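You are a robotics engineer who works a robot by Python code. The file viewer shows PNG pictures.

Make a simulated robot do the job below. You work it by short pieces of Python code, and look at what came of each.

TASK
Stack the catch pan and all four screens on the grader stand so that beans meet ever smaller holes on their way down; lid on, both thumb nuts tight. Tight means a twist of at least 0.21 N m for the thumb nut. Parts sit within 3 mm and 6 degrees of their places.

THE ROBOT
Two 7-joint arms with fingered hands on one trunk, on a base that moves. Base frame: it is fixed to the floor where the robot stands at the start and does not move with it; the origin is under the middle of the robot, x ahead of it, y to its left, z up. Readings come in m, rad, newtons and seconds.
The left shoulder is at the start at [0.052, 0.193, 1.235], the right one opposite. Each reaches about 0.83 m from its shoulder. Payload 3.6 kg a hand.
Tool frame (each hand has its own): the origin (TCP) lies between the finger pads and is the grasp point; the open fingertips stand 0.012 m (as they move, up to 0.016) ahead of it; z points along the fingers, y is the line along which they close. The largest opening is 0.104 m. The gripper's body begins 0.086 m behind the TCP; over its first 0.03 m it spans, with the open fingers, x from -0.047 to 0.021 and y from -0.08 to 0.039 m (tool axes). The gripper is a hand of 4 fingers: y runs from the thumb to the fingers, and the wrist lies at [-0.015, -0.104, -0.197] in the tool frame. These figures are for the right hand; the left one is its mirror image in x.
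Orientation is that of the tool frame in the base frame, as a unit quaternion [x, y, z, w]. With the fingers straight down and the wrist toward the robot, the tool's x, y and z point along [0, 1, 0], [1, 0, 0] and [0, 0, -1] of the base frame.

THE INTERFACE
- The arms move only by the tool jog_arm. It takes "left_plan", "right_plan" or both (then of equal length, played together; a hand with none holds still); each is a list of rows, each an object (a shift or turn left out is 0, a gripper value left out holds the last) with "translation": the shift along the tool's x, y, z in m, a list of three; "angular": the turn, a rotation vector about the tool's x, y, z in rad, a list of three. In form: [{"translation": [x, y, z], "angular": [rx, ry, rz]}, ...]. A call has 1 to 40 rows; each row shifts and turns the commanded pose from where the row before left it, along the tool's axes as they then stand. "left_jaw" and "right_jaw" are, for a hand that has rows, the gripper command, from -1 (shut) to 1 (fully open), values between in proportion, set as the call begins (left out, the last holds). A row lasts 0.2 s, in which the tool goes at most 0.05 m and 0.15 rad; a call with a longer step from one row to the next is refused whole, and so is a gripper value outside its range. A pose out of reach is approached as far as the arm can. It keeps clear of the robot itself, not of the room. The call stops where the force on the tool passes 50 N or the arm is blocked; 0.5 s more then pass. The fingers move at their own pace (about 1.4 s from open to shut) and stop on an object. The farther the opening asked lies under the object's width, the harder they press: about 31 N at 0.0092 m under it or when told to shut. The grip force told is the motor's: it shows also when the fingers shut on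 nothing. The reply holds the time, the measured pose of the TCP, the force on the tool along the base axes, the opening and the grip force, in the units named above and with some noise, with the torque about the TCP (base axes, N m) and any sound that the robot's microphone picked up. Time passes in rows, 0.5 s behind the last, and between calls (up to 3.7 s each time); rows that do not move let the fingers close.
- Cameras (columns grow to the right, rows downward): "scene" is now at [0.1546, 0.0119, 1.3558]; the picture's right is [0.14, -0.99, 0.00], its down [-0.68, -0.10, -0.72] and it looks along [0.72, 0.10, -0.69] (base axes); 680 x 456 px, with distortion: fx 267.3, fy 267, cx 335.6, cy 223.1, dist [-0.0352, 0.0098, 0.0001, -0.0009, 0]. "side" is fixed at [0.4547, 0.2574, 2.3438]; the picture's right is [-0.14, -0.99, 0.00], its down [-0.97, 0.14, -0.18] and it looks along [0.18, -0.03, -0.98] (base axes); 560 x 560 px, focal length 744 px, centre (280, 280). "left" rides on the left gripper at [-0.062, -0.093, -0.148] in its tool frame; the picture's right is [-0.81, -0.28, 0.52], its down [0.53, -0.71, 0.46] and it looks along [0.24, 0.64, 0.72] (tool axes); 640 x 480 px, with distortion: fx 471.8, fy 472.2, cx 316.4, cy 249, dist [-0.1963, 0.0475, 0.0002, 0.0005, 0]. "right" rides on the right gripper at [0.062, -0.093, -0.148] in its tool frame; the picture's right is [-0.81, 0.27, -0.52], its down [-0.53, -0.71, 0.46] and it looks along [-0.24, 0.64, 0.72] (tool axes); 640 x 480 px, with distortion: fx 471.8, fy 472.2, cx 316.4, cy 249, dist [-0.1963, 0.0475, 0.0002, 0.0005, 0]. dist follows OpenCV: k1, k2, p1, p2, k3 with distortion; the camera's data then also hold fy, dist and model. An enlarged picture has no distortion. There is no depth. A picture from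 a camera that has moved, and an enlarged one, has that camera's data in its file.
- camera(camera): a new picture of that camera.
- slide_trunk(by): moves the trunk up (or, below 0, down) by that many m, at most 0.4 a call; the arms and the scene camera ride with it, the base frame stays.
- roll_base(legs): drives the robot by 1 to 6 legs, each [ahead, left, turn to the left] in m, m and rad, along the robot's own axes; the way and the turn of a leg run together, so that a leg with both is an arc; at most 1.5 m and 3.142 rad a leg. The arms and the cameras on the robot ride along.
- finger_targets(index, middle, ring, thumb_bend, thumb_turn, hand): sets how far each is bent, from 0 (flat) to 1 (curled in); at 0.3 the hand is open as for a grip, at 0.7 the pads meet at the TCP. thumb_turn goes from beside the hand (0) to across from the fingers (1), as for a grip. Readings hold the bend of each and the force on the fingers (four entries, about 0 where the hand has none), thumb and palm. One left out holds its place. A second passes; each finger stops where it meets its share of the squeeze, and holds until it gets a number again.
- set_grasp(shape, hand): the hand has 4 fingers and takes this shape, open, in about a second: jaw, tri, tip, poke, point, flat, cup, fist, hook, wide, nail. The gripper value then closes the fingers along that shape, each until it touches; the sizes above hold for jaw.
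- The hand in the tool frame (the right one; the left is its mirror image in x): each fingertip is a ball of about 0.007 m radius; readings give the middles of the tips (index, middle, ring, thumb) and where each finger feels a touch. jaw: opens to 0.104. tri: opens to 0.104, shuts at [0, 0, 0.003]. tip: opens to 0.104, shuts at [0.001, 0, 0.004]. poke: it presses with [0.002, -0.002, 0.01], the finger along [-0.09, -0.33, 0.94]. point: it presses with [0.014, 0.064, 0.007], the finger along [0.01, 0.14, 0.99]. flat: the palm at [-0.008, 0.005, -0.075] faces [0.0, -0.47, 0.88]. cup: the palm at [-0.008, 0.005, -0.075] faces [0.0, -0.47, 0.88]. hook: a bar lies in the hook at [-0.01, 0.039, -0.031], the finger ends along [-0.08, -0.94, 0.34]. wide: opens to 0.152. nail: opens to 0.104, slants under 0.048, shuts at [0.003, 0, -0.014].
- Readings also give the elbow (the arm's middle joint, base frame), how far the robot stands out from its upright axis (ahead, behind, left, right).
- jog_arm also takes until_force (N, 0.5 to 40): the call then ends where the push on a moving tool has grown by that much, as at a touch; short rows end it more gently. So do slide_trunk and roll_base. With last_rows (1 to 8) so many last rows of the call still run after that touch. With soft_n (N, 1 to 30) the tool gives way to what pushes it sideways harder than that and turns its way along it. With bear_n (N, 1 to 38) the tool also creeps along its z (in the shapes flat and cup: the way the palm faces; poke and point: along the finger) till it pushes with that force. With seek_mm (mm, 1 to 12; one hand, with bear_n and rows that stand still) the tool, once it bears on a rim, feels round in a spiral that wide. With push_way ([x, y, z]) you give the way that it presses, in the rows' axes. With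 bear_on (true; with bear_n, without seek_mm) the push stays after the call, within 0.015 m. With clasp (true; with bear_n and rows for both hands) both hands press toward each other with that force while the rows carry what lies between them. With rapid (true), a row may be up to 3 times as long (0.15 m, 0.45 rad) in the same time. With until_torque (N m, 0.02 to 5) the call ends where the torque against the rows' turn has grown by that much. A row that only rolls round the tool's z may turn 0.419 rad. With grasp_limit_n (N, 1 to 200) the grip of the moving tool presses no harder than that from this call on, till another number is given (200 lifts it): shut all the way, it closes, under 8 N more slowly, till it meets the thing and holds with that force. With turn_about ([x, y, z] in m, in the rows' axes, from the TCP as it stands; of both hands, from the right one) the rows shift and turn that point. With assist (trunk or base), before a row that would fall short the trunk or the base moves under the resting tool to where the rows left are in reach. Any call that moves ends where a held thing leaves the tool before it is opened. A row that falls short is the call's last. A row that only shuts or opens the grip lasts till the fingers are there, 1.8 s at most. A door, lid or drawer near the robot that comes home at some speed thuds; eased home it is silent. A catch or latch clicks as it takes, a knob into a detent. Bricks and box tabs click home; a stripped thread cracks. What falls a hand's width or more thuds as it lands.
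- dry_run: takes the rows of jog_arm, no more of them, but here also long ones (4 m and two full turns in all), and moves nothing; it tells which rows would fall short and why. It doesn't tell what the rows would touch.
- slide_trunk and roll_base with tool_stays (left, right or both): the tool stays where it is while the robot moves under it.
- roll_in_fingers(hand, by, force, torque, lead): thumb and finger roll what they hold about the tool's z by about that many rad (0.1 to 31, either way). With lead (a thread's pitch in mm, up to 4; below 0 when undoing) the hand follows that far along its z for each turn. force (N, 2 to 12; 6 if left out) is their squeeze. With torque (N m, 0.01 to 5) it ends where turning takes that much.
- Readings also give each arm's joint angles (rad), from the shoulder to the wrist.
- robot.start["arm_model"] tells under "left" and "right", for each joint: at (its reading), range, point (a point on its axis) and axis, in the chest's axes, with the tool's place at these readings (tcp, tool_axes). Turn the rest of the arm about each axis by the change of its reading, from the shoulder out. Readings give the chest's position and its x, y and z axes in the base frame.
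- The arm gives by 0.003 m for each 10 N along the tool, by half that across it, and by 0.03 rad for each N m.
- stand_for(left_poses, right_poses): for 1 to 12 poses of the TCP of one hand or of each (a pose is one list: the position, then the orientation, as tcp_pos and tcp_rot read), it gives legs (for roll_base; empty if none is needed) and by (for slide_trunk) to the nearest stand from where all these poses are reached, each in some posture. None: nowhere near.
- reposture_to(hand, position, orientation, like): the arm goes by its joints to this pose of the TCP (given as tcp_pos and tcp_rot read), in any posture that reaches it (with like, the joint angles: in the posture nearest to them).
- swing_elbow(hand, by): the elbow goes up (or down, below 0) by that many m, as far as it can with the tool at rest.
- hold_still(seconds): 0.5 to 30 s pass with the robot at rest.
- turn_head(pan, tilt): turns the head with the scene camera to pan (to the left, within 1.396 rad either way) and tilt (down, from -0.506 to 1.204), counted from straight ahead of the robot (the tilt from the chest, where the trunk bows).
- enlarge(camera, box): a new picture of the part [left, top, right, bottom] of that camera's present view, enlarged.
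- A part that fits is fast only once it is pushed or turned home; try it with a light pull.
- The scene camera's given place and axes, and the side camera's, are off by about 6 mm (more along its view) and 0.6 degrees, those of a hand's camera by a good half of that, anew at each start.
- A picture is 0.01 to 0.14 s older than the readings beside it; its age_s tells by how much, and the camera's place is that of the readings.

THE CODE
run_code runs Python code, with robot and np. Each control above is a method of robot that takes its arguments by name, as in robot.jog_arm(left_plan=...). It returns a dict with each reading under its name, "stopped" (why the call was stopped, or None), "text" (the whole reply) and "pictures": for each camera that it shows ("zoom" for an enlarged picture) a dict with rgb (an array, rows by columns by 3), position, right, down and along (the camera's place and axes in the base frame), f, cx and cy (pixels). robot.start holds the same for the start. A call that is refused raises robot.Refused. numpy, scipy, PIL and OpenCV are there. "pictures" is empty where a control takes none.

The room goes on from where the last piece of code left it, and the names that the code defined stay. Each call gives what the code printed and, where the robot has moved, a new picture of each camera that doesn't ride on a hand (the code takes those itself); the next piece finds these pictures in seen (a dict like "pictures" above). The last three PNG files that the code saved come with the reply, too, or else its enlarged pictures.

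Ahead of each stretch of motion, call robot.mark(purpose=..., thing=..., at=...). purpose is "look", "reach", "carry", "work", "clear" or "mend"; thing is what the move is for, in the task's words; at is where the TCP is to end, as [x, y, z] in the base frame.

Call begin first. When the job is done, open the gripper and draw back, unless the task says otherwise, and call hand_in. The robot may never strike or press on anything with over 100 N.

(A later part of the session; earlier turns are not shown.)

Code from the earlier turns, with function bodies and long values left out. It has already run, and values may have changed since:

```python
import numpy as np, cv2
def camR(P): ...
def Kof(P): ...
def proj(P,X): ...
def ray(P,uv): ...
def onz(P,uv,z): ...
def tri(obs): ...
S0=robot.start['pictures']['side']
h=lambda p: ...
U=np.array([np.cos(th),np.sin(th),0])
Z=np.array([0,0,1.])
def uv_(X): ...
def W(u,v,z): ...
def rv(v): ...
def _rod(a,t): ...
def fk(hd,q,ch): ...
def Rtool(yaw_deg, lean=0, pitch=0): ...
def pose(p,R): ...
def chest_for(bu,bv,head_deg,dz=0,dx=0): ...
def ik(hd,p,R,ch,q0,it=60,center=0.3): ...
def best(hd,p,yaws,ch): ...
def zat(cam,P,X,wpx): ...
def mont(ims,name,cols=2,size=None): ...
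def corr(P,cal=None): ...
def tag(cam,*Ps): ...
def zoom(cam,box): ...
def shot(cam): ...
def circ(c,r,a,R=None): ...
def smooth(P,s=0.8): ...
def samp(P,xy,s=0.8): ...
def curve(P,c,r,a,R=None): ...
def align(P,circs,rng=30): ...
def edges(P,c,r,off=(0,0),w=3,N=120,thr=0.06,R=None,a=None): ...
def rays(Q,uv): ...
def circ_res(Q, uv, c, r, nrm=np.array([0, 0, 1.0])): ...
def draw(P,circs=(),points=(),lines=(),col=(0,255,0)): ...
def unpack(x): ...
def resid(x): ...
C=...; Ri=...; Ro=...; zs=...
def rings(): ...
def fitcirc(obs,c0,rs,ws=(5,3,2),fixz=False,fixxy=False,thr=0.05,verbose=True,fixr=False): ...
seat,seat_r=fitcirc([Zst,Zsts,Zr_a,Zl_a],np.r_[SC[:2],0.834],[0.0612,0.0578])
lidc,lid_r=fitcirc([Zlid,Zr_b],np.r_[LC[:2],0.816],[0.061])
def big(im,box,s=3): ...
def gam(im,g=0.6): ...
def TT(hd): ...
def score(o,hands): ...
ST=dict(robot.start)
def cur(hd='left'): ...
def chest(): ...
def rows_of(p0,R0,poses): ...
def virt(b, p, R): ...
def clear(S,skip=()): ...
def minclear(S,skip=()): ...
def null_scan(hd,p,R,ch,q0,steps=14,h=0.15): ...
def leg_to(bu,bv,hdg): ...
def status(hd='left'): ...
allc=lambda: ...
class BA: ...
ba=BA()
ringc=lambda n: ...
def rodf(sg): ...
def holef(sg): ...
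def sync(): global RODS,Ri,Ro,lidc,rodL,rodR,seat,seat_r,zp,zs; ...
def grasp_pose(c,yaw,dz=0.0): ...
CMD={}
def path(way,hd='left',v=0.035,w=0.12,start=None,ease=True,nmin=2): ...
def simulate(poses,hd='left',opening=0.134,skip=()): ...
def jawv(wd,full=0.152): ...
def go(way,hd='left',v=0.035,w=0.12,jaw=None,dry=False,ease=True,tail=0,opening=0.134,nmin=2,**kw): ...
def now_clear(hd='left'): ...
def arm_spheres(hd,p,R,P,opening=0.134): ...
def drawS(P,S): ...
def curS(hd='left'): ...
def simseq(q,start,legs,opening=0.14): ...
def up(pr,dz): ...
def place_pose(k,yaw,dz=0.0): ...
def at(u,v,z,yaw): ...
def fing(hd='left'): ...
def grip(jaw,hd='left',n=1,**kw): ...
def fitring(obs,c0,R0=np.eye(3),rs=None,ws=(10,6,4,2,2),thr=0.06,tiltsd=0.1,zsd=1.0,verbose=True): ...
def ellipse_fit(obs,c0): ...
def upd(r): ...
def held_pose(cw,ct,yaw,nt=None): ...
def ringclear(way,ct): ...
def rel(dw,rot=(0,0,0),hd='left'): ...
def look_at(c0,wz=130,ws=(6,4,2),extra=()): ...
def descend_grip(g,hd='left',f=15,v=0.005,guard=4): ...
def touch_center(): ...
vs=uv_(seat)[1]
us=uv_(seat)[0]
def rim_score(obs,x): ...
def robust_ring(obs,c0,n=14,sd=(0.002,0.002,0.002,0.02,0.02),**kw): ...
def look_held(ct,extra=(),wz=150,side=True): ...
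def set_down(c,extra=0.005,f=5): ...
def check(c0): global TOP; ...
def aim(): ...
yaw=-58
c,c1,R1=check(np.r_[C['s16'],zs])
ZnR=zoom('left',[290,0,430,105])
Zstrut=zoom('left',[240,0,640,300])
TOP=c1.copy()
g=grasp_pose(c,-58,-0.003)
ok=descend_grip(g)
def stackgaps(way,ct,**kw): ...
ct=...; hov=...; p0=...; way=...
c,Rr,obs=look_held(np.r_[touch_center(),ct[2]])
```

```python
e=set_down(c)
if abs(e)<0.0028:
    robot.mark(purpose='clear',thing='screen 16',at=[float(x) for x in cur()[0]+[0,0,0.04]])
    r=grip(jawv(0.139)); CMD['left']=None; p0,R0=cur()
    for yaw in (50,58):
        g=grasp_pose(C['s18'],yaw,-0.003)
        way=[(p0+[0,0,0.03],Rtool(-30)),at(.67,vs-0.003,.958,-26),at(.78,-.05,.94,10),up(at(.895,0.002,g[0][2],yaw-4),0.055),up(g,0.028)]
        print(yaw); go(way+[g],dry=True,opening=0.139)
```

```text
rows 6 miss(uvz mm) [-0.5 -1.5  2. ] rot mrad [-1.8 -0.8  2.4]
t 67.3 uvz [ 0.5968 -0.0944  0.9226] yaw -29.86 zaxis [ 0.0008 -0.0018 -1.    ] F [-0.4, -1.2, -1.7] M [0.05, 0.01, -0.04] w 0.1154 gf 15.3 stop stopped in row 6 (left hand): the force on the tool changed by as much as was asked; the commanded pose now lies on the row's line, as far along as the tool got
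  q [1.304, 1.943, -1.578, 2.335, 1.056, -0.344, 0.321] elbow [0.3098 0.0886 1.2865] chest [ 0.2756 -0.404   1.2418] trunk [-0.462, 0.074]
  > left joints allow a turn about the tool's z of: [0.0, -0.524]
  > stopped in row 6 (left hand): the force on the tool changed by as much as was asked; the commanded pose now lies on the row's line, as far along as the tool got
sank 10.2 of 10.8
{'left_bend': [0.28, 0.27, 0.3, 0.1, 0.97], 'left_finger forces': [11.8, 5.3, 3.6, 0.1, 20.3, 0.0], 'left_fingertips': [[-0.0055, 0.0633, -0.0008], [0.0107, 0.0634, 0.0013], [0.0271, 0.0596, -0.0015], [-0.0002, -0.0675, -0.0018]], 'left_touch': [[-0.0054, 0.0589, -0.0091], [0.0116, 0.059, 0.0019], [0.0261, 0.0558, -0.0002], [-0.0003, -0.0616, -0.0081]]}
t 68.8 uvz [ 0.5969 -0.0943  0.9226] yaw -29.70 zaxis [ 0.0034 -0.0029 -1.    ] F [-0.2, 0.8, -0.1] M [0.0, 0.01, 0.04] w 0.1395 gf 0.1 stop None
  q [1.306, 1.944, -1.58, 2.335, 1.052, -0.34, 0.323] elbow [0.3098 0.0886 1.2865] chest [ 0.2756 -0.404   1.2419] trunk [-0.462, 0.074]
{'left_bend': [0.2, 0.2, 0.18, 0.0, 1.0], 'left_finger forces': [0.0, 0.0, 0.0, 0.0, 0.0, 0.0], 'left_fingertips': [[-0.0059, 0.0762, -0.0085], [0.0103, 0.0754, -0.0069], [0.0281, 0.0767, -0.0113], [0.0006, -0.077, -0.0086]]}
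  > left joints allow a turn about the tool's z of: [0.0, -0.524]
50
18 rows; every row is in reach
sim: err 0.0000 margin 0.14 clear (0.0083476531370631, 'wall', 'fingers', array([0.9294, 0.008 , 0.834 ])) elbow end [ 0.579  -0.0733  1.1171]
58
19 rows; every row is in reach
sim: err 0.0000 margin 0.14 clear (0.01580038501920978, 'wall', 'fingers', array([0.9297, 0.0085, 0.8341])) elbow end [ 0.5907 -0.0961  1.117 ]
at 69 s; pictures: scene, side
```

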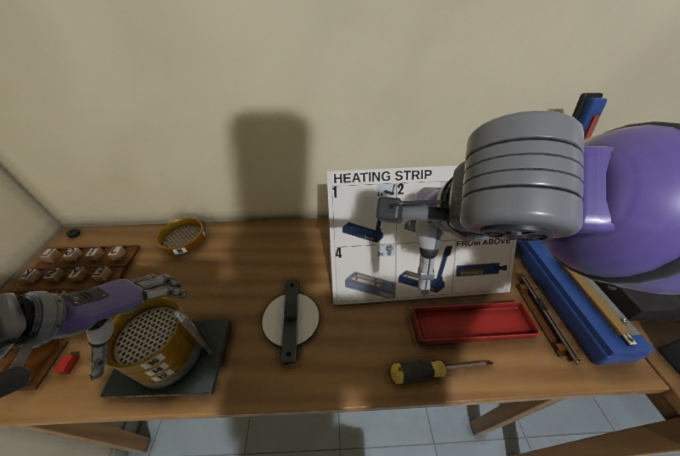

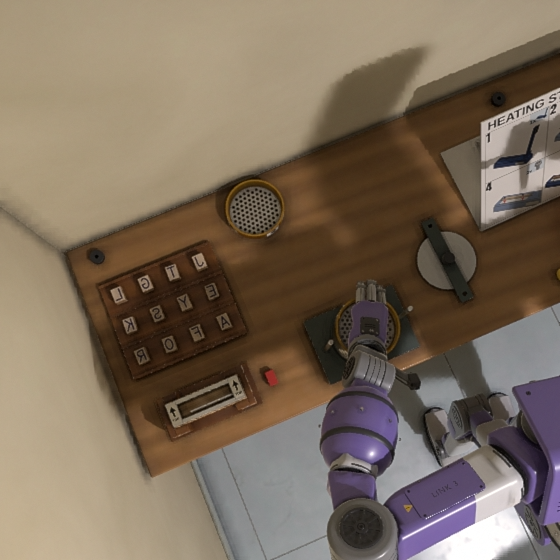

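```python
yaw=58; g=grasp_pose(C['s18'],yaw,-0.003)
way=[(p0+[0,0,0.03],Rtool(-30)),at(.67,vs-0.003,.96,-26),at(.78,-.05,.948,10),up(at(.895,0.002,g[0][2],yaw-4),0.06),up(g,0.028)]
robot.mark(purpose='reach',thing='screen 18',at=[float(x) for x in g[0]])
go(way,v=0.03,w=0.11); now_clear()
c,c1,R1=check(np.r_[C['s18'],zs])
```

```text
rows 20 miss(uvz mm) [-2.4  1.5 -3.3] rot mrad [-1.   2.6 -4.3]
t 73.2 uvz [0.9273 0.0099 0.8457] yaw 57.75 zaxis [-0.0026 -0.001  -1.    ] F [0.5, -0.1, -0.3] M [0.04, -0.01, 0.0] w 0.1387 gf 0.1 stop None
  q [1.461, 0.723, -1.204, 0.677, 0.67, -1.084, 1.346] elbow [ 0.5817 -0.0731  1.1231] chest [ 0.2757 -0.404   1.2411] trunk [-0.462, 0.074]
  > left joints allow a turn about the tool's z of: [0.873, -0.175]
{'rodL': (0.087, 'fore'), 'rodR': (0.115, 'upper'), 'wall': (0.018, 'fingers'), 'wallL': (0.325, 'fingers'), 'card': (0.28, 'wrist')}
score 90.5 [0.9262 0.0106 0.8372] [0.0004 0.0005 1.    ]
score 90.5 [0.9262 0.0106 0.8372] [0.0004 0.0004 1.    ]
score 90.5 [0.9263 0.0106 0.8372] [0.0004 0.0005 1.    ]
next ring shift mm [-0.1  0.   0.2]
score 61.7 [ 0.5978 -0.0903  0.935 ] [0.0019 0.001  1.    ]
score 61.7 [ 0.5978 -0.0903  0.935 ] [0.0018 0.0009 1.    ]
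score 61.7 [ 0.5978 -0.0903  0.935 ] [0.0016 0.0011 1.    ]
top off seat mm [  0.8  -0.1 104. ] pitch 0.026061461409731757
at 73 s; pictures: scene, side, m1.png
```

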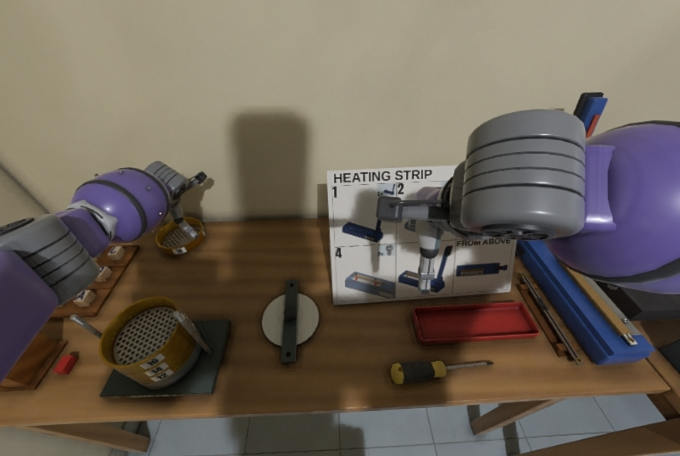

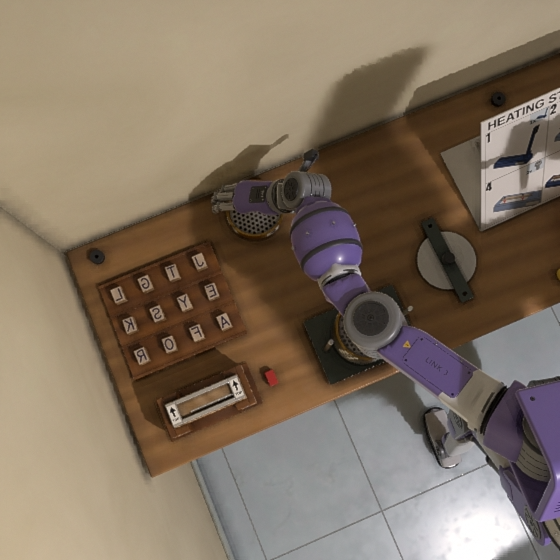

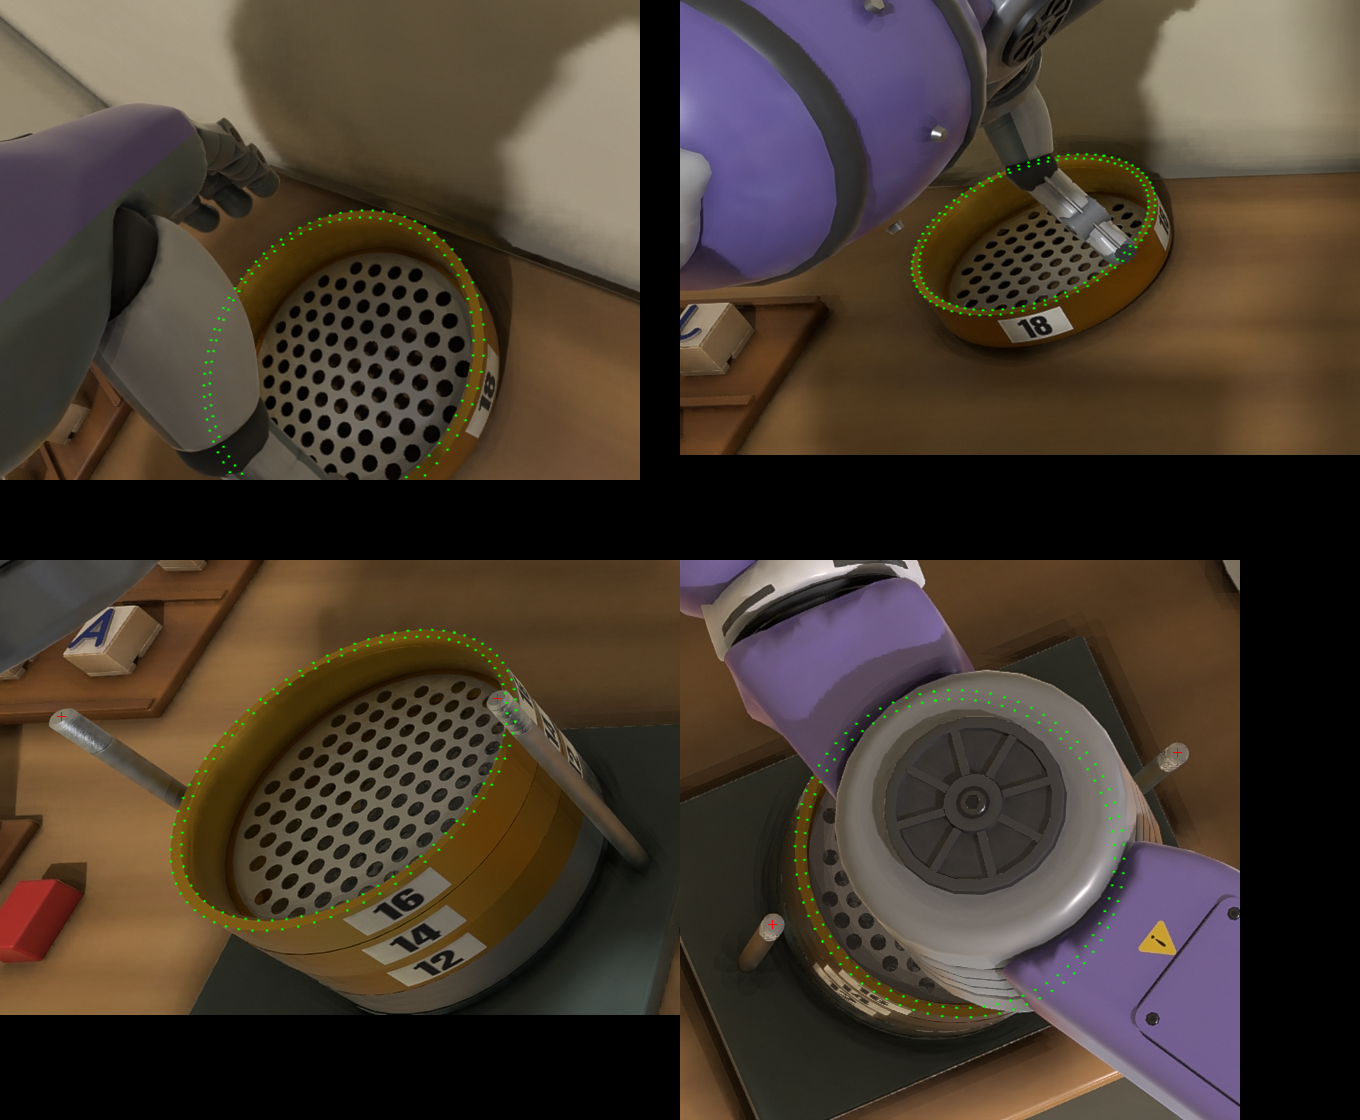

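```python
TOP=c1.copy()
g=grasp_pose(c,58,-0.003)
ok=descend_grip(g)
if ok:
    p0,R0=cur(); CMD['left']=None; ct=np.r_[touch_center()+[-0.001,-0.0005],-(zs-p0[2])+0.001]; print(ct)
    hov=held_pose(aim()+[0,0,0.016],ct,-35); zc=TOP[2]+0.054
    way=[(p0+[0,0,0.03]-0.005*U,Rtool(58)),held_pose(W(.87,-.02,zc-0.05),ct,40),held_pose(W(.74,vs+0.008,zc),ct,-12),held_pose(W(.64,vs,zc-0.002),ct,-33),hov]
    ringclear(way,ct); stackgaps(way,ct,v=0.025); go(way,v=0.025,w=0.1,dry=True,opening=0.12)
```

```text
rows 6 miss(uvz mm) [ 1.8 -2.2  0.5] rot mrad [-2.9  3.4  5.6]
t 74.8 uvz [0.9315 0.0063 0.8215] yaw 58.32 zaxis [-0.0034 -0.0029 -1.    ] F [-0.9, -0.2, 0.3] M [0.0, -0.03, 0.0] w 0.1387 gf 0.0 stop None
  q [1.457, 0.62, -1.199, 0.483, 0.663, -0.991, 1.312] elbow [ 0.592  -0.1003  1.1182] chest [ 0.2758 -0.4042  1.2411] trunk [-0.462, 0.074]
  > left joints allow a turn about the tool's z of: [0.698, 0.0]
t 76.5 uvz [0.932  0.0056 0.8218] yaw 58.20 zaxis [-0.0016 -0.0037 -1.    ] F [-0.1, -0.5, 2.5] M [-0.14, 0.01, -0.06] w 0.1174 gf 15.0 stop None
  q [1.457, 0.621, -1.197, 0.489, 0.663, -0.995, 1.311] elbow [ 0.5945 -0.1015  1.1176] chest [ 0.2756 -0.4042  1.2412] trunk [-0.462, 0.074]
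{'left_bend': [0.28, 0.27, 0.28, 0.1, 0.97], 'left_finger forces': [9.2, 5.8, 3.3, 0.0, 19.2, 0.0], 'left_fingertips': [[-0.0068, 0.065, -0.0002], [0.0116, 0.0652, 0.0006], [0.0272, 0.0616, -0.0009], [-0.0012, -0.0658, -0.0017]], 'left_touch': [[-0.0057, 0.0592, -0.0092], [0.0108, 0.0599, 0.0016], [0.0262, 0.0571, -0.0019], [-0.001, -0.0609, -0.0083]]}
  > left joints allow a turn about the tool's z of: [0.698, 0.0]
[ 0.0054 -0.0011 -0.0142]
ring-rod clearance 0.0145
stack clearance 0.020
22 rows; every row is in reach
sim: err 0.0000 margin 0.15 clear (0.01827674952660919, 'wall', 'fingers', array([0.9311, 0.0056, 0.8307])) elbow end [0.2947 0.0849 1.309 ]
at 77 s; pictures: scene, side
```

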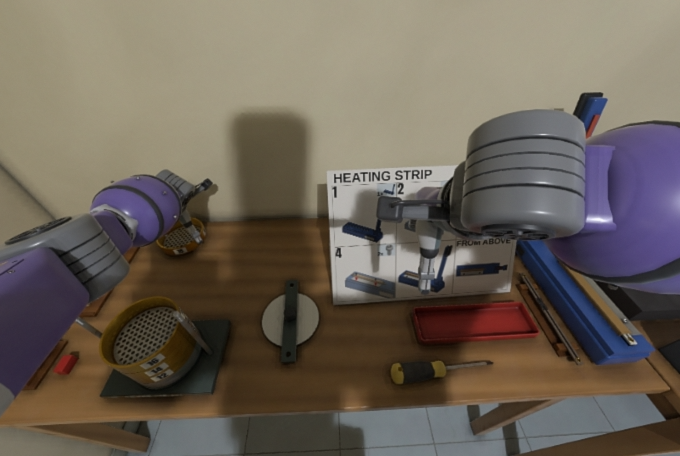

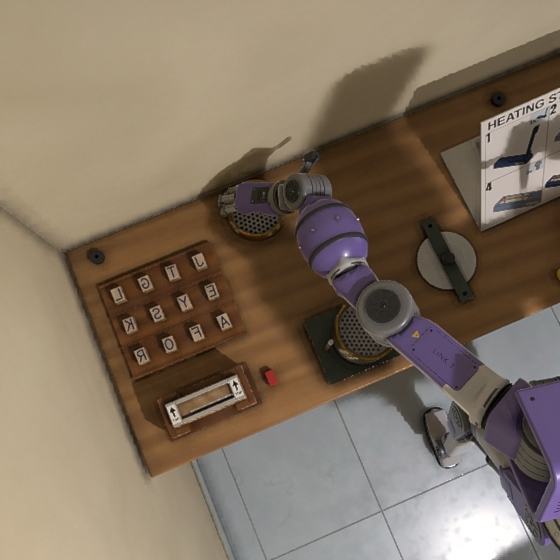

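```python
robot.mark(purpose='carry',thing='screen 18',at=[float(x) for x in hov[0]-[0,0,0.016]])
go(way,v=0.025,w=0.1); now_clear(); fing(); print('touch centre',touch_center())
c,Rr,obs=look_held(np.r_[touch_center(),ct[2]]); print('to aim',(uv_(aim()-c)*1000).round(1))
```

```text
rows 22 miss(uvz mm) [-0.5  2.1 -1.8] rot mrad [0.  0.  3.7]
t 81.5 uvz [ 0.5945 -0.0933  0.961 ] yaw -34.79 zaxis [ 0.  0. -1.] F [-0.8, 0.2, -1.7] M [-0.04, -0.01, -0.01] w 0.1165 gf 14.8 stop None
  q [1.293, 2.016, -1.452, 2.354, 1.485, -0.405, -0.094] elbow [0.2956 0.0884 1.3053] chest [ 0.275  -0.4034  1.2457] trunk [-0.462, 0.074]
  > left joints allow a turn about the tool's z of: [0.0, 0.0]
{'rodL': (0.058, 'thumb'), 'rodR': (0.043, 'fingers'), 'wall': (0.324, 'fingers'), 'wallL': (0.284, 'upper'), 'card': (0.288, 'fingers')}
{'left_bend': [0.29, 0.27, 0.29, 0.11, 0.97], 'left_finger forces': [8.0, 5.8, 4.9, 0.0, 17.9, 0.1], 'left_fingertips': [[-0.0059, 0.0647, -0.0007], [0.011, 0.0642, 0.0003], [0.0273, 0.0609, -0.0003], [-0.0002, -0.0669, -0.0015]], 'left_touch': [[-0.0057, 0.0571, -0.0093], [0.0102, 0.0596, 0.0009], [0.0259, 0.057, -0.0027], [-0.0003, -0.0623, -0.0083]]}
touch centre [ 0.0094 -0.0017]
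score 67.7 [ 0.5966 -0.0878  0.9777] [ 0.0433 -0.0041  0.9991]
score 66.4 [ 0.5987 -0.0859  0.971 ] [-0.0024  0.0283  0.9996]
score 61.0 [ 0.5988 -0.086   0.9725] [-0.0287  0.0056  0.9996]
in tool [ 0.0056 -0.0014 -0.0167]  off seat mm [ -0.5   2.4 146.7]
to aim [  0.7  -2.4 -16.7]
at 82 s; pictures: scene, side, m1.png
```

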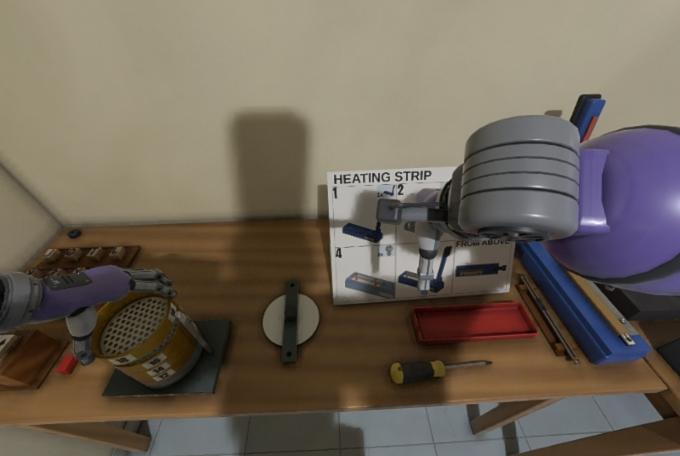

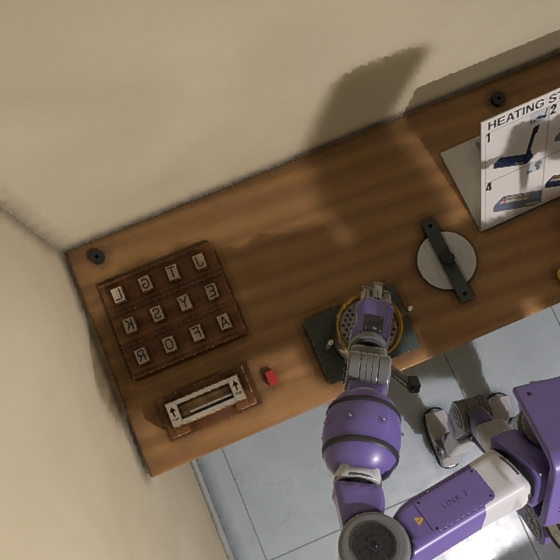

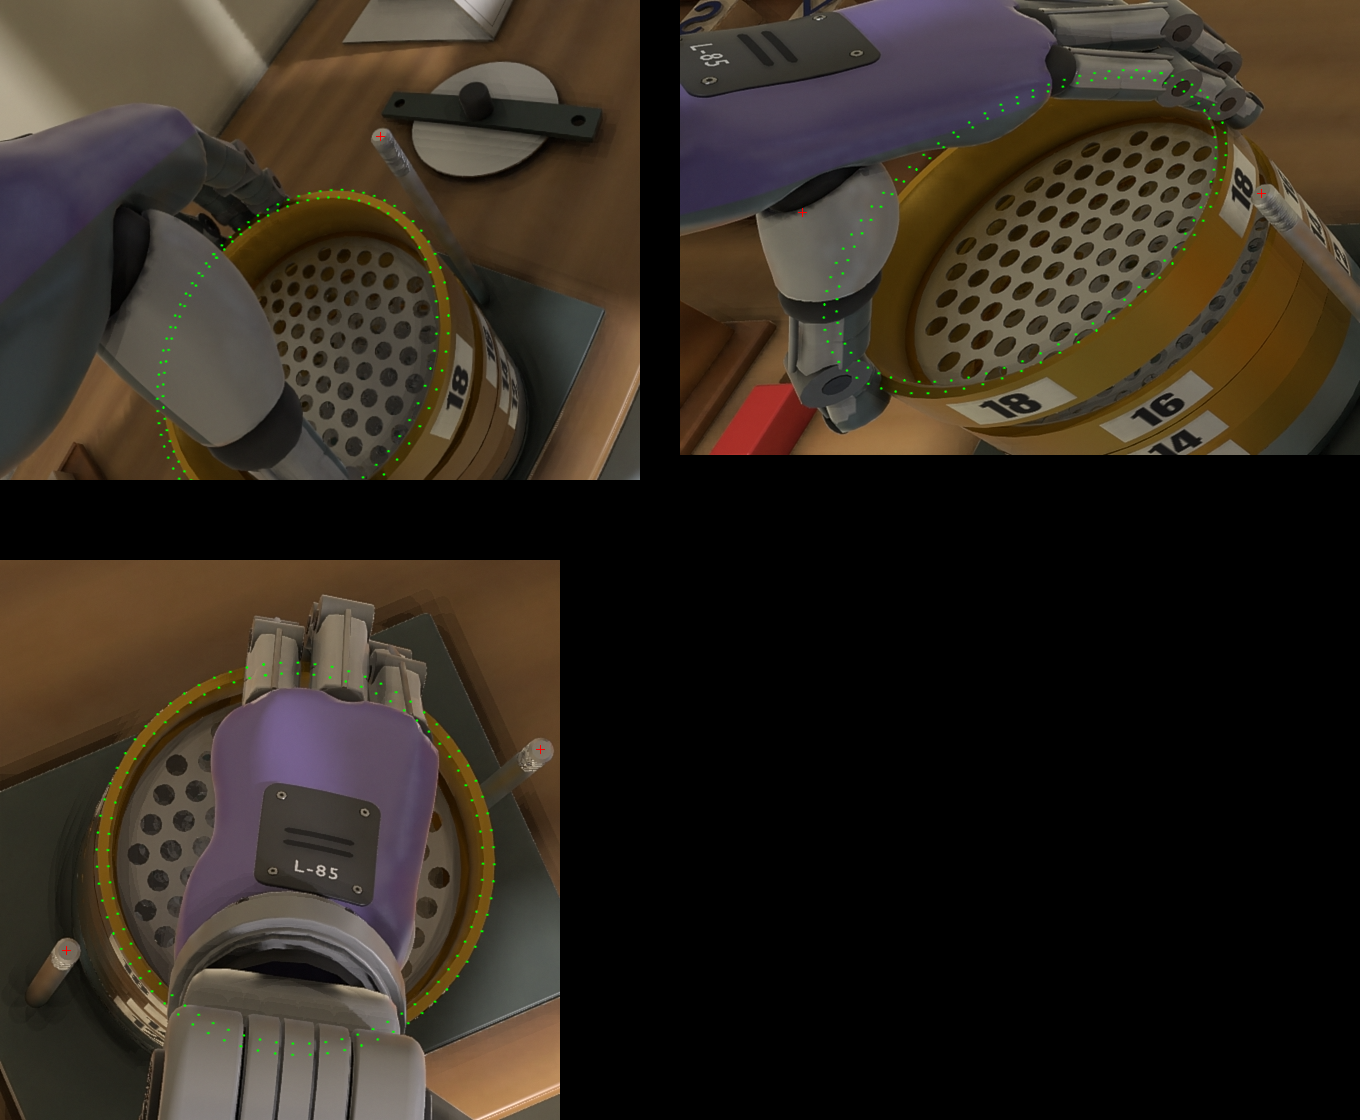

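```python
p,R=cur()
c,Rr=robust_ring(obs,p+R@np.array([0.0065,-0.0008,-0.014]),n=20,sd=(0.0012,0.0012,0.0015,0.015,0.015))
print('in tool',R.T@(c-p),'to aim',(uv_(aim()-c)*1000).round(1))
mont([draw(P,[(c,Ro,Rr),(c,Ri,Rr)],[rodL,rodR]) for P in obs],'m1.png')
```

```text
score 82.4 [ 0.5969 -0.0884  0.9745] [0.0109 0.0292 0.9995]
score 82.4 [ 0.5969 -0.0884  0.9745] [0.0106 0.0292 0.9995]
score 82.4 [ 0.5969 -0.0884  0.9746] [0.0107 0.0276 0.9996]
in tool [ 0.0053 -0.0008 -0.0135] to aim [  0.4  -1.9 -13.5]
at 82 s; pictures: m1.png
```

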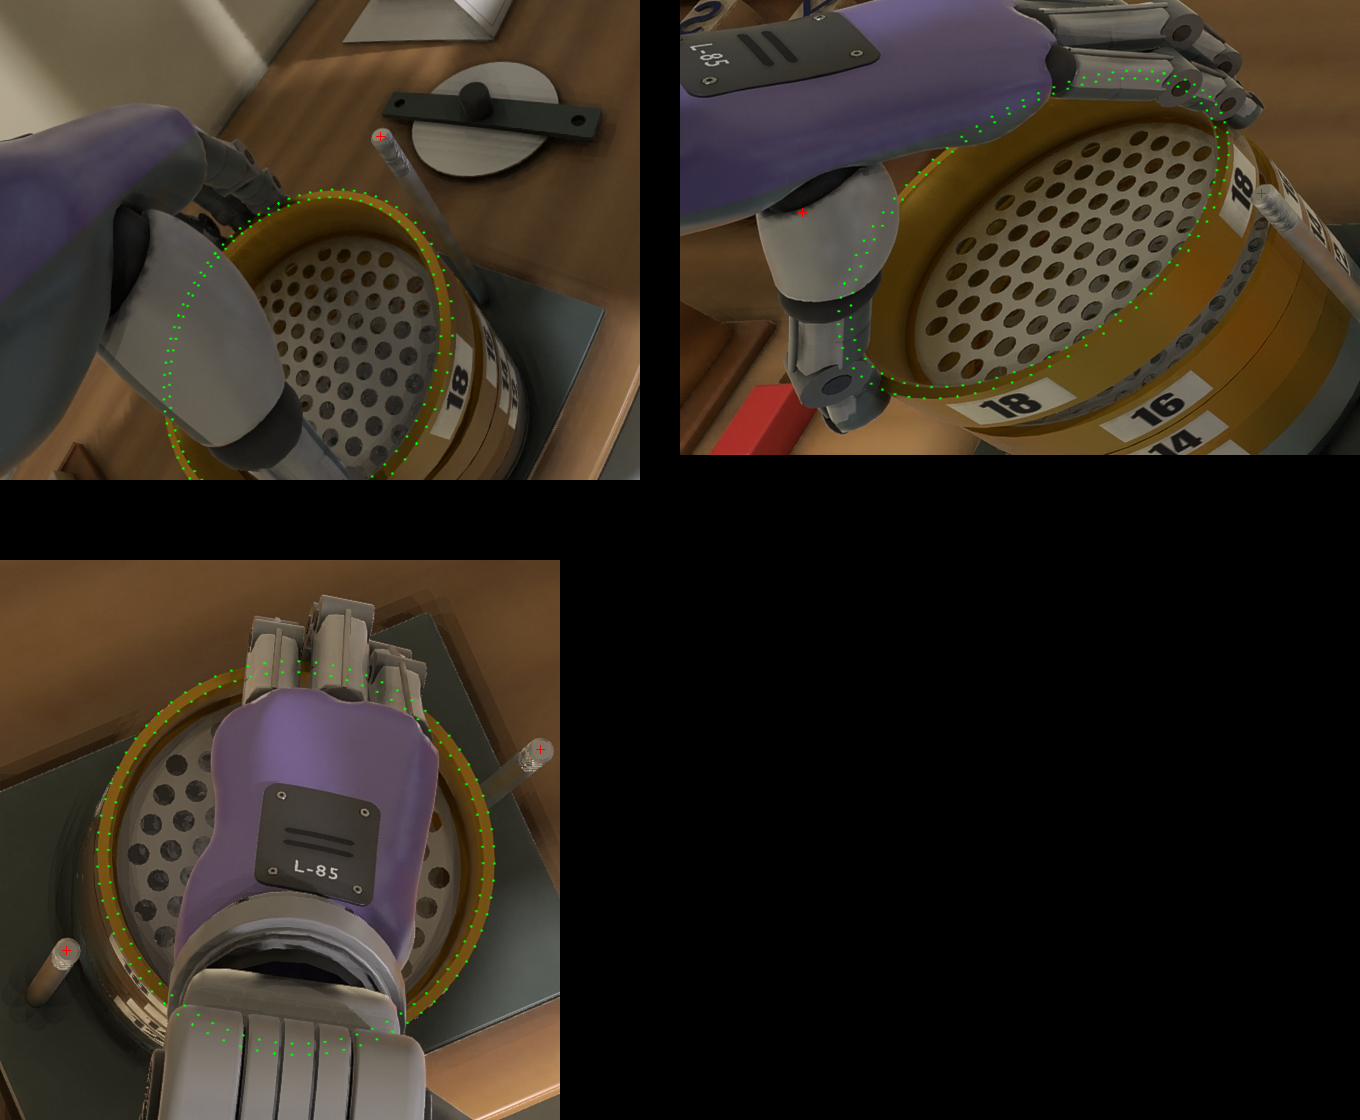

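```python
def set_down2(c,Rr,extra=0.005,f=5,k=0.8):
    p,R=cur(); rot=np.cross(Rr[:,2],Z)*k; c2=p+rv(rot)@(c-p); d=aim()-c2; z0=p[2]
    way=[rel([d[0],d[1],-0.003],rot),rel([d[0],d[1],d[2]-extra],rot)]
    r=go(way,v=0.003,w=0.015,ease=False,until_force=f); print('sank %.1f of %.1f'%((z0-cur()[0][2])*1000,-d[2]*1000)); fing()
    return z0-cur()[0][2]+d[2]
e=set_down2(c,Rr)
if abs(e)<0.0028:
    robot.mark(purpose='clear',thing='screen 18',at=[float(x) for x in cur()[0]+[0,0,0.04]])
    r=grip(jawv(0.139)); CMD['left']=None
c1,R1,obs=look_held(cur()[1].T@(aim()-cur()[0]))
```

```text
rows 7 miss(uvz mm) [-0.5  0.3  2.6] rot mrad [ 3.5 -0.7  2. ]
t 83.6 uvz [ 0.5951 -0.0965  0.9468] yaw -34.88 zaxis [ 0.0094  0.0269 -0.9996] F [-0.7, 1.1, -0.3] M [-0.03, 0.02, -0.01] w 0.116 gf 15.0 stop stopped in row 7 (left hand): the force on the tool changed by as much as was asked; the commanded pose now lies on the row's line, as far along as the tool got
  q [1.288, 1.981, -1.484, 2.36, 1.299, -0.394, 0.056] elbow [0.2975 0.0876 1.2986] chest [ 0.2748 -0.4036  1.2457] trunk [-0.465, 0.071]
  > left joints allow a turn about the tool's z of: [0.0, 0.0]
  > stopped in row 7 (left hand): the force on the tool changed by as much as was asked; the commanded pose now lies on the row's line, as far along as the tool got
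sank 14.2 of 13.6
{'left_bend': [0.29, 0.27, 0.29, 0.11, 0.97], 'left_finger forces': [8.7, 6.5, 4.8, 0.0, 19.1, 0.1], 'left_fingertips': [[-0.0059, 0.0647, -0.0007], [0.011, 0.0642, 0.0003], [0.027, 0.0612, -0.0001], [-0.0002, -0.0669, -0.0015]], 'left_touch': [[-0.0053, 0.0573, -0.0088], [0.0107, 0.06, 0.001], [0.026, 0.0569, -0.0024], [0.0002, -0.0616, -0.0085]]}
t 84.9 uvz [ 0.5953 -0.0966  0.9469] yaw -34.88 zaxis [ 0.0094  0.0269 -0.9996] F [-0.4, -0.6, -0.1] M [0.0, -0.01, -0.01] w 0.1398 gf 0.0 stop None
  q [1.288, 1.981, -1.484, 2.36, 1.3, -0.394, 0.054] elbow [0.2975 0.0876 1.2986] chest [ 0.2748 -0.4036  1.2457] trunk [-0.465, 0.071]
{'left_bend': [0.2, 0.2, 0.19, 0.0, 1.0], 'left_finger forces': [0.0, 0.1, 0.0, 0.1, 0.0, 0.0], 'left_fingertips': [[-0.0069, 0.0746, -0.0089], [0.0113, 0.076, -0.0076], [0.0277, 0.0758, -0.0106], [0.0009, -0.0783, -0.0093]]}
  > left joints allow a turn about the tool's z of: [0.0, 0.0]
score 76.7 [ 0.5981 -0.0907  0.9611] [ 0.0053 -0.0048  1.    ]
score 76.7 [ 0.5981 -0.0907  0.9611] [ 0.0054 -0.0043  1.    ]
score 69.7 [ 0.5981 -0.0903  0.9625] [0.0338 0.0177 0.9993]
in tool [ 0.0068 -0.0011 -0.014 ]  off seat mm [  1.1  -0.5 130.1]
at 85 s; pictures: scene, side, m1.png
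```

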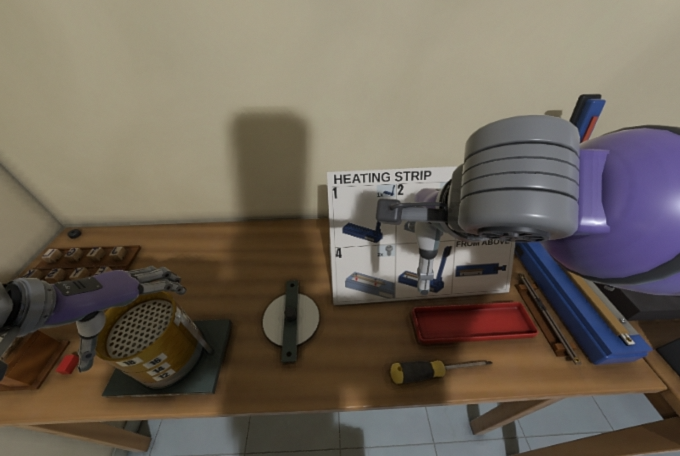

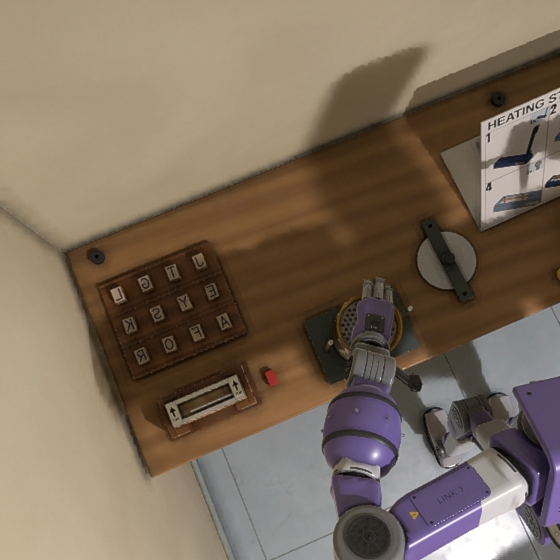

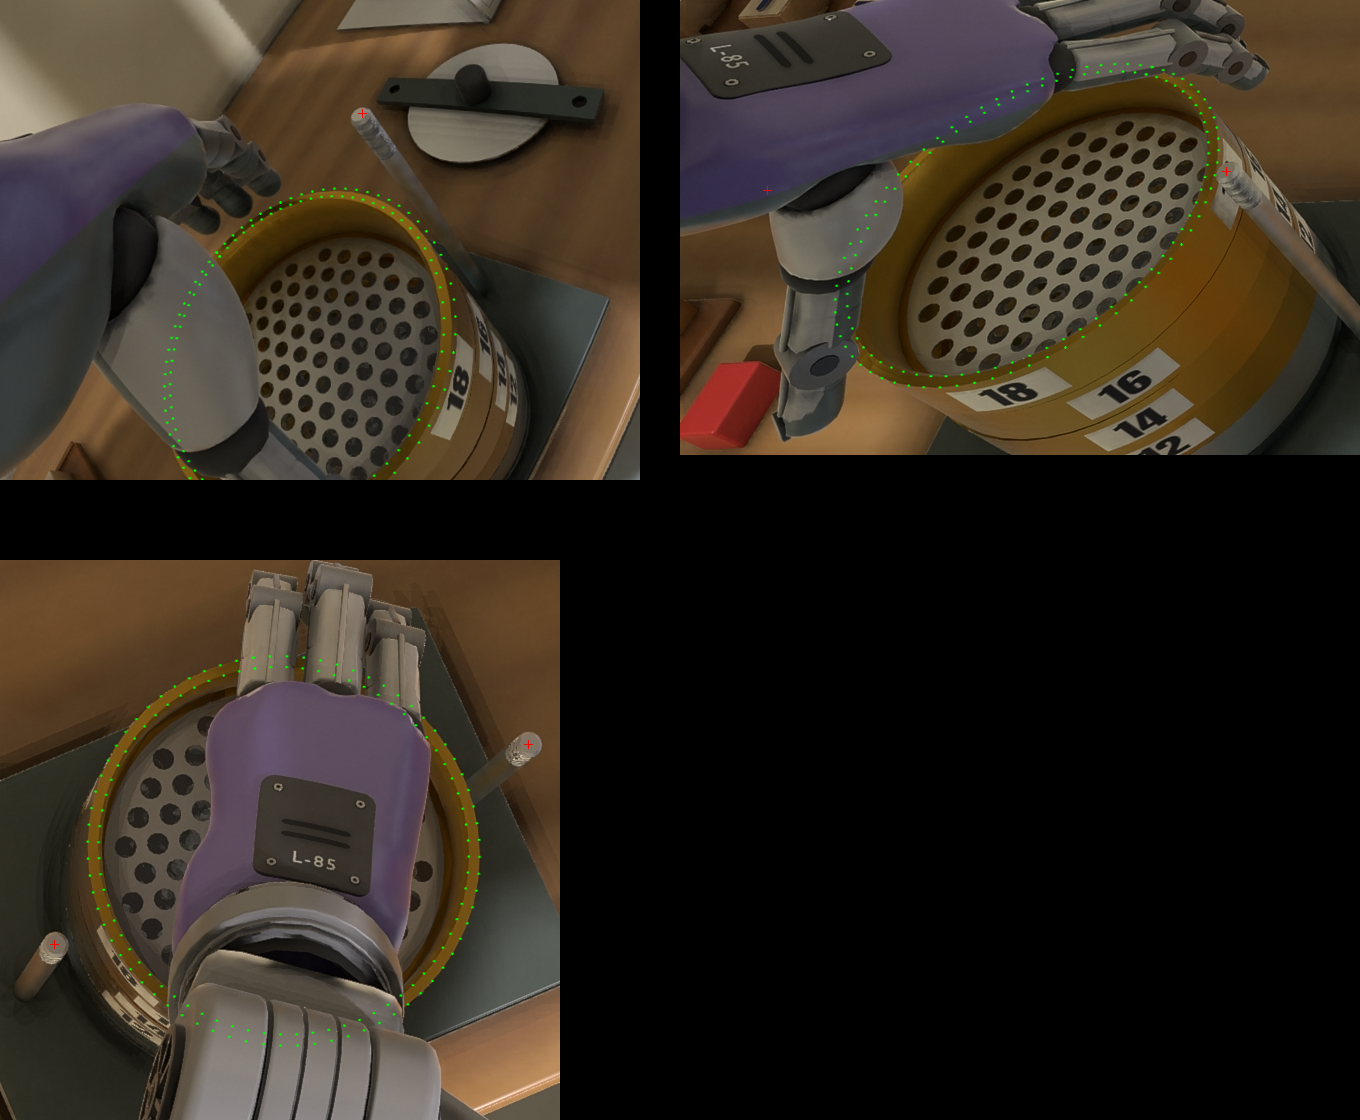

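```python
zs_old=zs
ba.extra.append(lambda v:(v['zr']-0.8330)/0.0005)
ba.solve(its=10,redo=2); sync(); dzc=zs-zs_old; print(dzc)
TOP=c1+[0,0,dzc]; vs=uv_(seat)[1]; us=uv_(seat)[0]
zt=zs-0.032; knob_top=ba.v['bar'][1]+0.021; print('table',zt,'knob top',knob_top,'TOP',uv_(TOP))
cardA=np.array([0.702,-0.41,zt+0.002])
p0,R0=cur()
for yaw in (-120,-130):
    R=Rtool(yaw); g=(np.r_[lidc[:2],knob_top-0.007]-R[:,0]*0.002,R)
    pl=(np.r_[seat[:2],TOP[2]+0.022+0.032],Rtool(yaw+88))
    way=[(p0+[0,0,0.05],Rtool(-36)),at(.65,-.16,1.005,-60),at(.672,-.29,.96,yaw+18),up(g,0.045)]
    way2=[up(g,0.05),at(.675,-.29,.98,yaw+15),at(.64,-.17,1.025,yaw+60),pl]
    print(yaw); go(way+[g],dry=True,opening=0.1)
    q=simseq(np.array(ST['left_joint angles']),cur(),[('reach',way+[g]),('carry',way2),('down',[up(pl,-0.03)])],opening=0.05)
    print(robot.dry_run(left_plan=rows_of(*cur(),way+[g]+way2+[up(pl,-0.03)]))['text'])
```

```text
cost 439.03123313246624 last step 4.445563042603601e-06
cost 439.11441884600697 last step 3.215388688115791e-07
side [ 0.0033 -0.0038  0.0033  0.0014  0.0021  0.0035]
scene [ 0.0017  0.0017 -0.0094 -0.0008  0.0041 -0.012 ]
left [ 0.0015  0.0033  0.0105 -0.0023 -0.0059  0.0007]
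right [-0.0004 -0.0005  0.0013 -0.0018  0.0007 -0.0057]
s18 [0.9264 0.0106 0.8333] [0.0005 0.0006]
s12 [ 0.9124 -0.1698  0.8333] [0.0005 0.0006]
s16 [ 0.9126 -0.3248  0.8333] [0.0006 0.0006]
s14 [ 0.7528 -0.0189  0.8333] [0.0005 0.0005]
pan [ 0.7564 -0.1635  0.8333] [0.0005 0.0005]
seat [ 0.597  -0.0903  0.8272] [0.0005 0.0005 0.0005] lid [ 0.6711 -0.3199  0.8091] 0.06153120345840149 0.0580717745817157 rods [array([ 0.5968, -0.0102,  0.981 ]), array([ 0.5971, -0.1703,  0.981 ])] 90.09842125290837 bar 2.0182082848300285 0.814935236981064
-0.0037546539515646016
table 0.8012540100043379 knob top 0.835935236981064 TOP [ 0.5981 -0.0907  0.9573]
-120
17 rows; every row is in reach
sim: err 0.0000 margin 0.13 clear (0.028542818854032693, 'rodR', 'fore', array([ 0.6694, -0.3189,  0.8289])) elbow end [ 0.5402 -0.0347  1.1004]
reach err 0.0000 margin 0.13 clear 0.029 ('rodR', 'fore', array([ 0.669, -0.319,  0.829])) elbow z 1.100 [ 1.25  0.85 -1.26  1.6   1.77 -1.18 -1.4 ]
carry err 0.0000 margin 0.12 clear 0.035 ('rodR', 'fore', array([ 0.669, -0.319,  0.84 ])) elbow z 1.325 [ 1.3   2.11 -1.29  2.39  1.65 -0.51 -0.1 ]
down err 0.0000 margin 0.12 clear 0.051 ('rodR', 'fingers', array([ 0.597, -0.09 ,  0.981])) elbow z 1.318 [ 1.27  2.06 -1.37  2.38  1.5  -0.43 -0.03]
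every row is in reach
left fingertips at the last pose, as now bent (base frame): [[0.668, 0.039, 0.991], [0.675, 0.056, 0.99], [0.68, 0.072, 0.993], [0.524, 0.091, 0.991]]
-130
19 rows; every row is in reach
sim: err 0.0000 margin 0.13 clear (0.034924453625595875, 'rodR', 'fore', array([ 0.6696, -0.3186,  0.8289])) elbow end [ 0.5507 -0.0494  1.0986]
reach err 0.0000 margin 0.13 clear 0.035 ('rodR', 'fore', array([ 0.67 , -0.319,  0.829])) elbow z 1.099 [ 1.28  0.8  -1.27  1.53  1.79 -1.29 -1.55]
carry err 0.0000 margin 0.19 clear 0.041 ('rodR', 'fore', array([ 0.67 , -0.319,  0.84 ])) elbow z 1.319 [ 1.32  2.08 -1.29  2.33  1.91 -0.57 -0.49]
down err 0.0000 margin 0.19 clear 0.045 ('rodR', 'fingers', array([ 0.597, -0.09 ,  0.981])) elbow z 1.314 [ 1.27  2.03 -1.36  2.31  1.83 -0.48 -0.48]
every row is in reach
left fingertips at the last pose, as now bent (base frame): [[0.663, 0.028, 0.991], [0.672, 0.043, 0.99], [0.679, 0.058, 0.993], [0.53, 0.104, 0.991]]
at 85 s; pictures: scene, side
```

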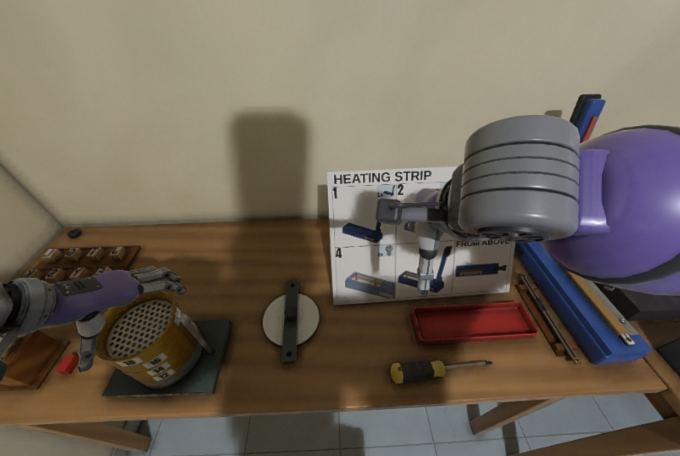

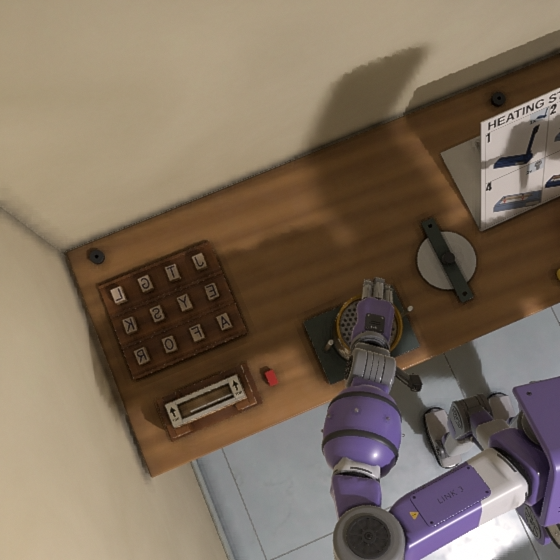

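```python
yaw=-128; R=Rtool(yaw); g=(np.r_[lidc[:2],knob_top-0.006]-R[:,0]*0.002,R)
way=[(p0+[0,0,0.052],Rtool(-36)),at(.65,-.16,1.008,-60),at(.672,-.29,.96,yaw+18),up(g,0.04)]
# the fingers must not narrow while they are still round the rim: lift first
robot.mark(purpose='clear',thing='screen 18',at=[float(x) for x in way[0][0]])
poses,rows=path(way,v=0.028,w=0.11)
print([round(float(p[2]),3) for p,R in poses])
robot.mark(purpose='reach',thing='lid',at=[float(x) for x in g[0]])
go(way,v=0.028,w=0.11); now_clear()
L=shot('left'); Cs=shot('scene'); obs=[L,zat('scene',Cs,lidc,130),zat('side',S0,lidc,100)]
hF,hN=holef(1)(ba.v),holef(-1)(ba.v)
mont([draw(P,[(lidc,Ro),(np.r_[lidc[:2],knob_top],0.012),(hF,0.005),(hN,0.005)]) for P in obs]+[draw(zat('scene',Cs,TOP,190),[(TOP,Ro),(rodL,0.004),(rodR,0.004)])],'m1.png')
```

```text
[0.96, 0.985, 1.0, 1.004, 1.006, 1.008, 1.008, 1.006, 1.003, 0.999, 0.992, 0.985, 0.977, 0.967, 0.956, 0.935, 0.906, 0.881, 0.87]
rows 19 miss(uvz mm) [-1.2  0.7  2.8] rot mrad [-3.6  1.8 -1.2]
t 89.0 uvz [ 0.6683 -0.3179  0.8727] yaw -128.07 zaxis [-0.0018 -0.0036 -1.    ] F [0.2, 1.0, 0.5] M [-0.01, -0.01, 0.01] w 0.1399 gf 0.1 stop None
  q [1.34, 0.853, -1.26, 1.632, 1.829, -1.316, -1.45] elbow [ 0.5536 -0.0356  1.1163] chest [ 0.2748 -0.4036  1.2457] trunk [-0.465, 0.071]
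  > left joints allow a turn about the tool's z of: [2.269, -2.793]
{'rodL': (0.086, 'fore'), 'rodR': (0.06, 'fore'), 'wall': (0.197, 'wrist'), 'wallL': (0.407, 'upper'), 'card': (0.076, 'fingers')}
at 89 s; pictures: scene, side, m1.png
```

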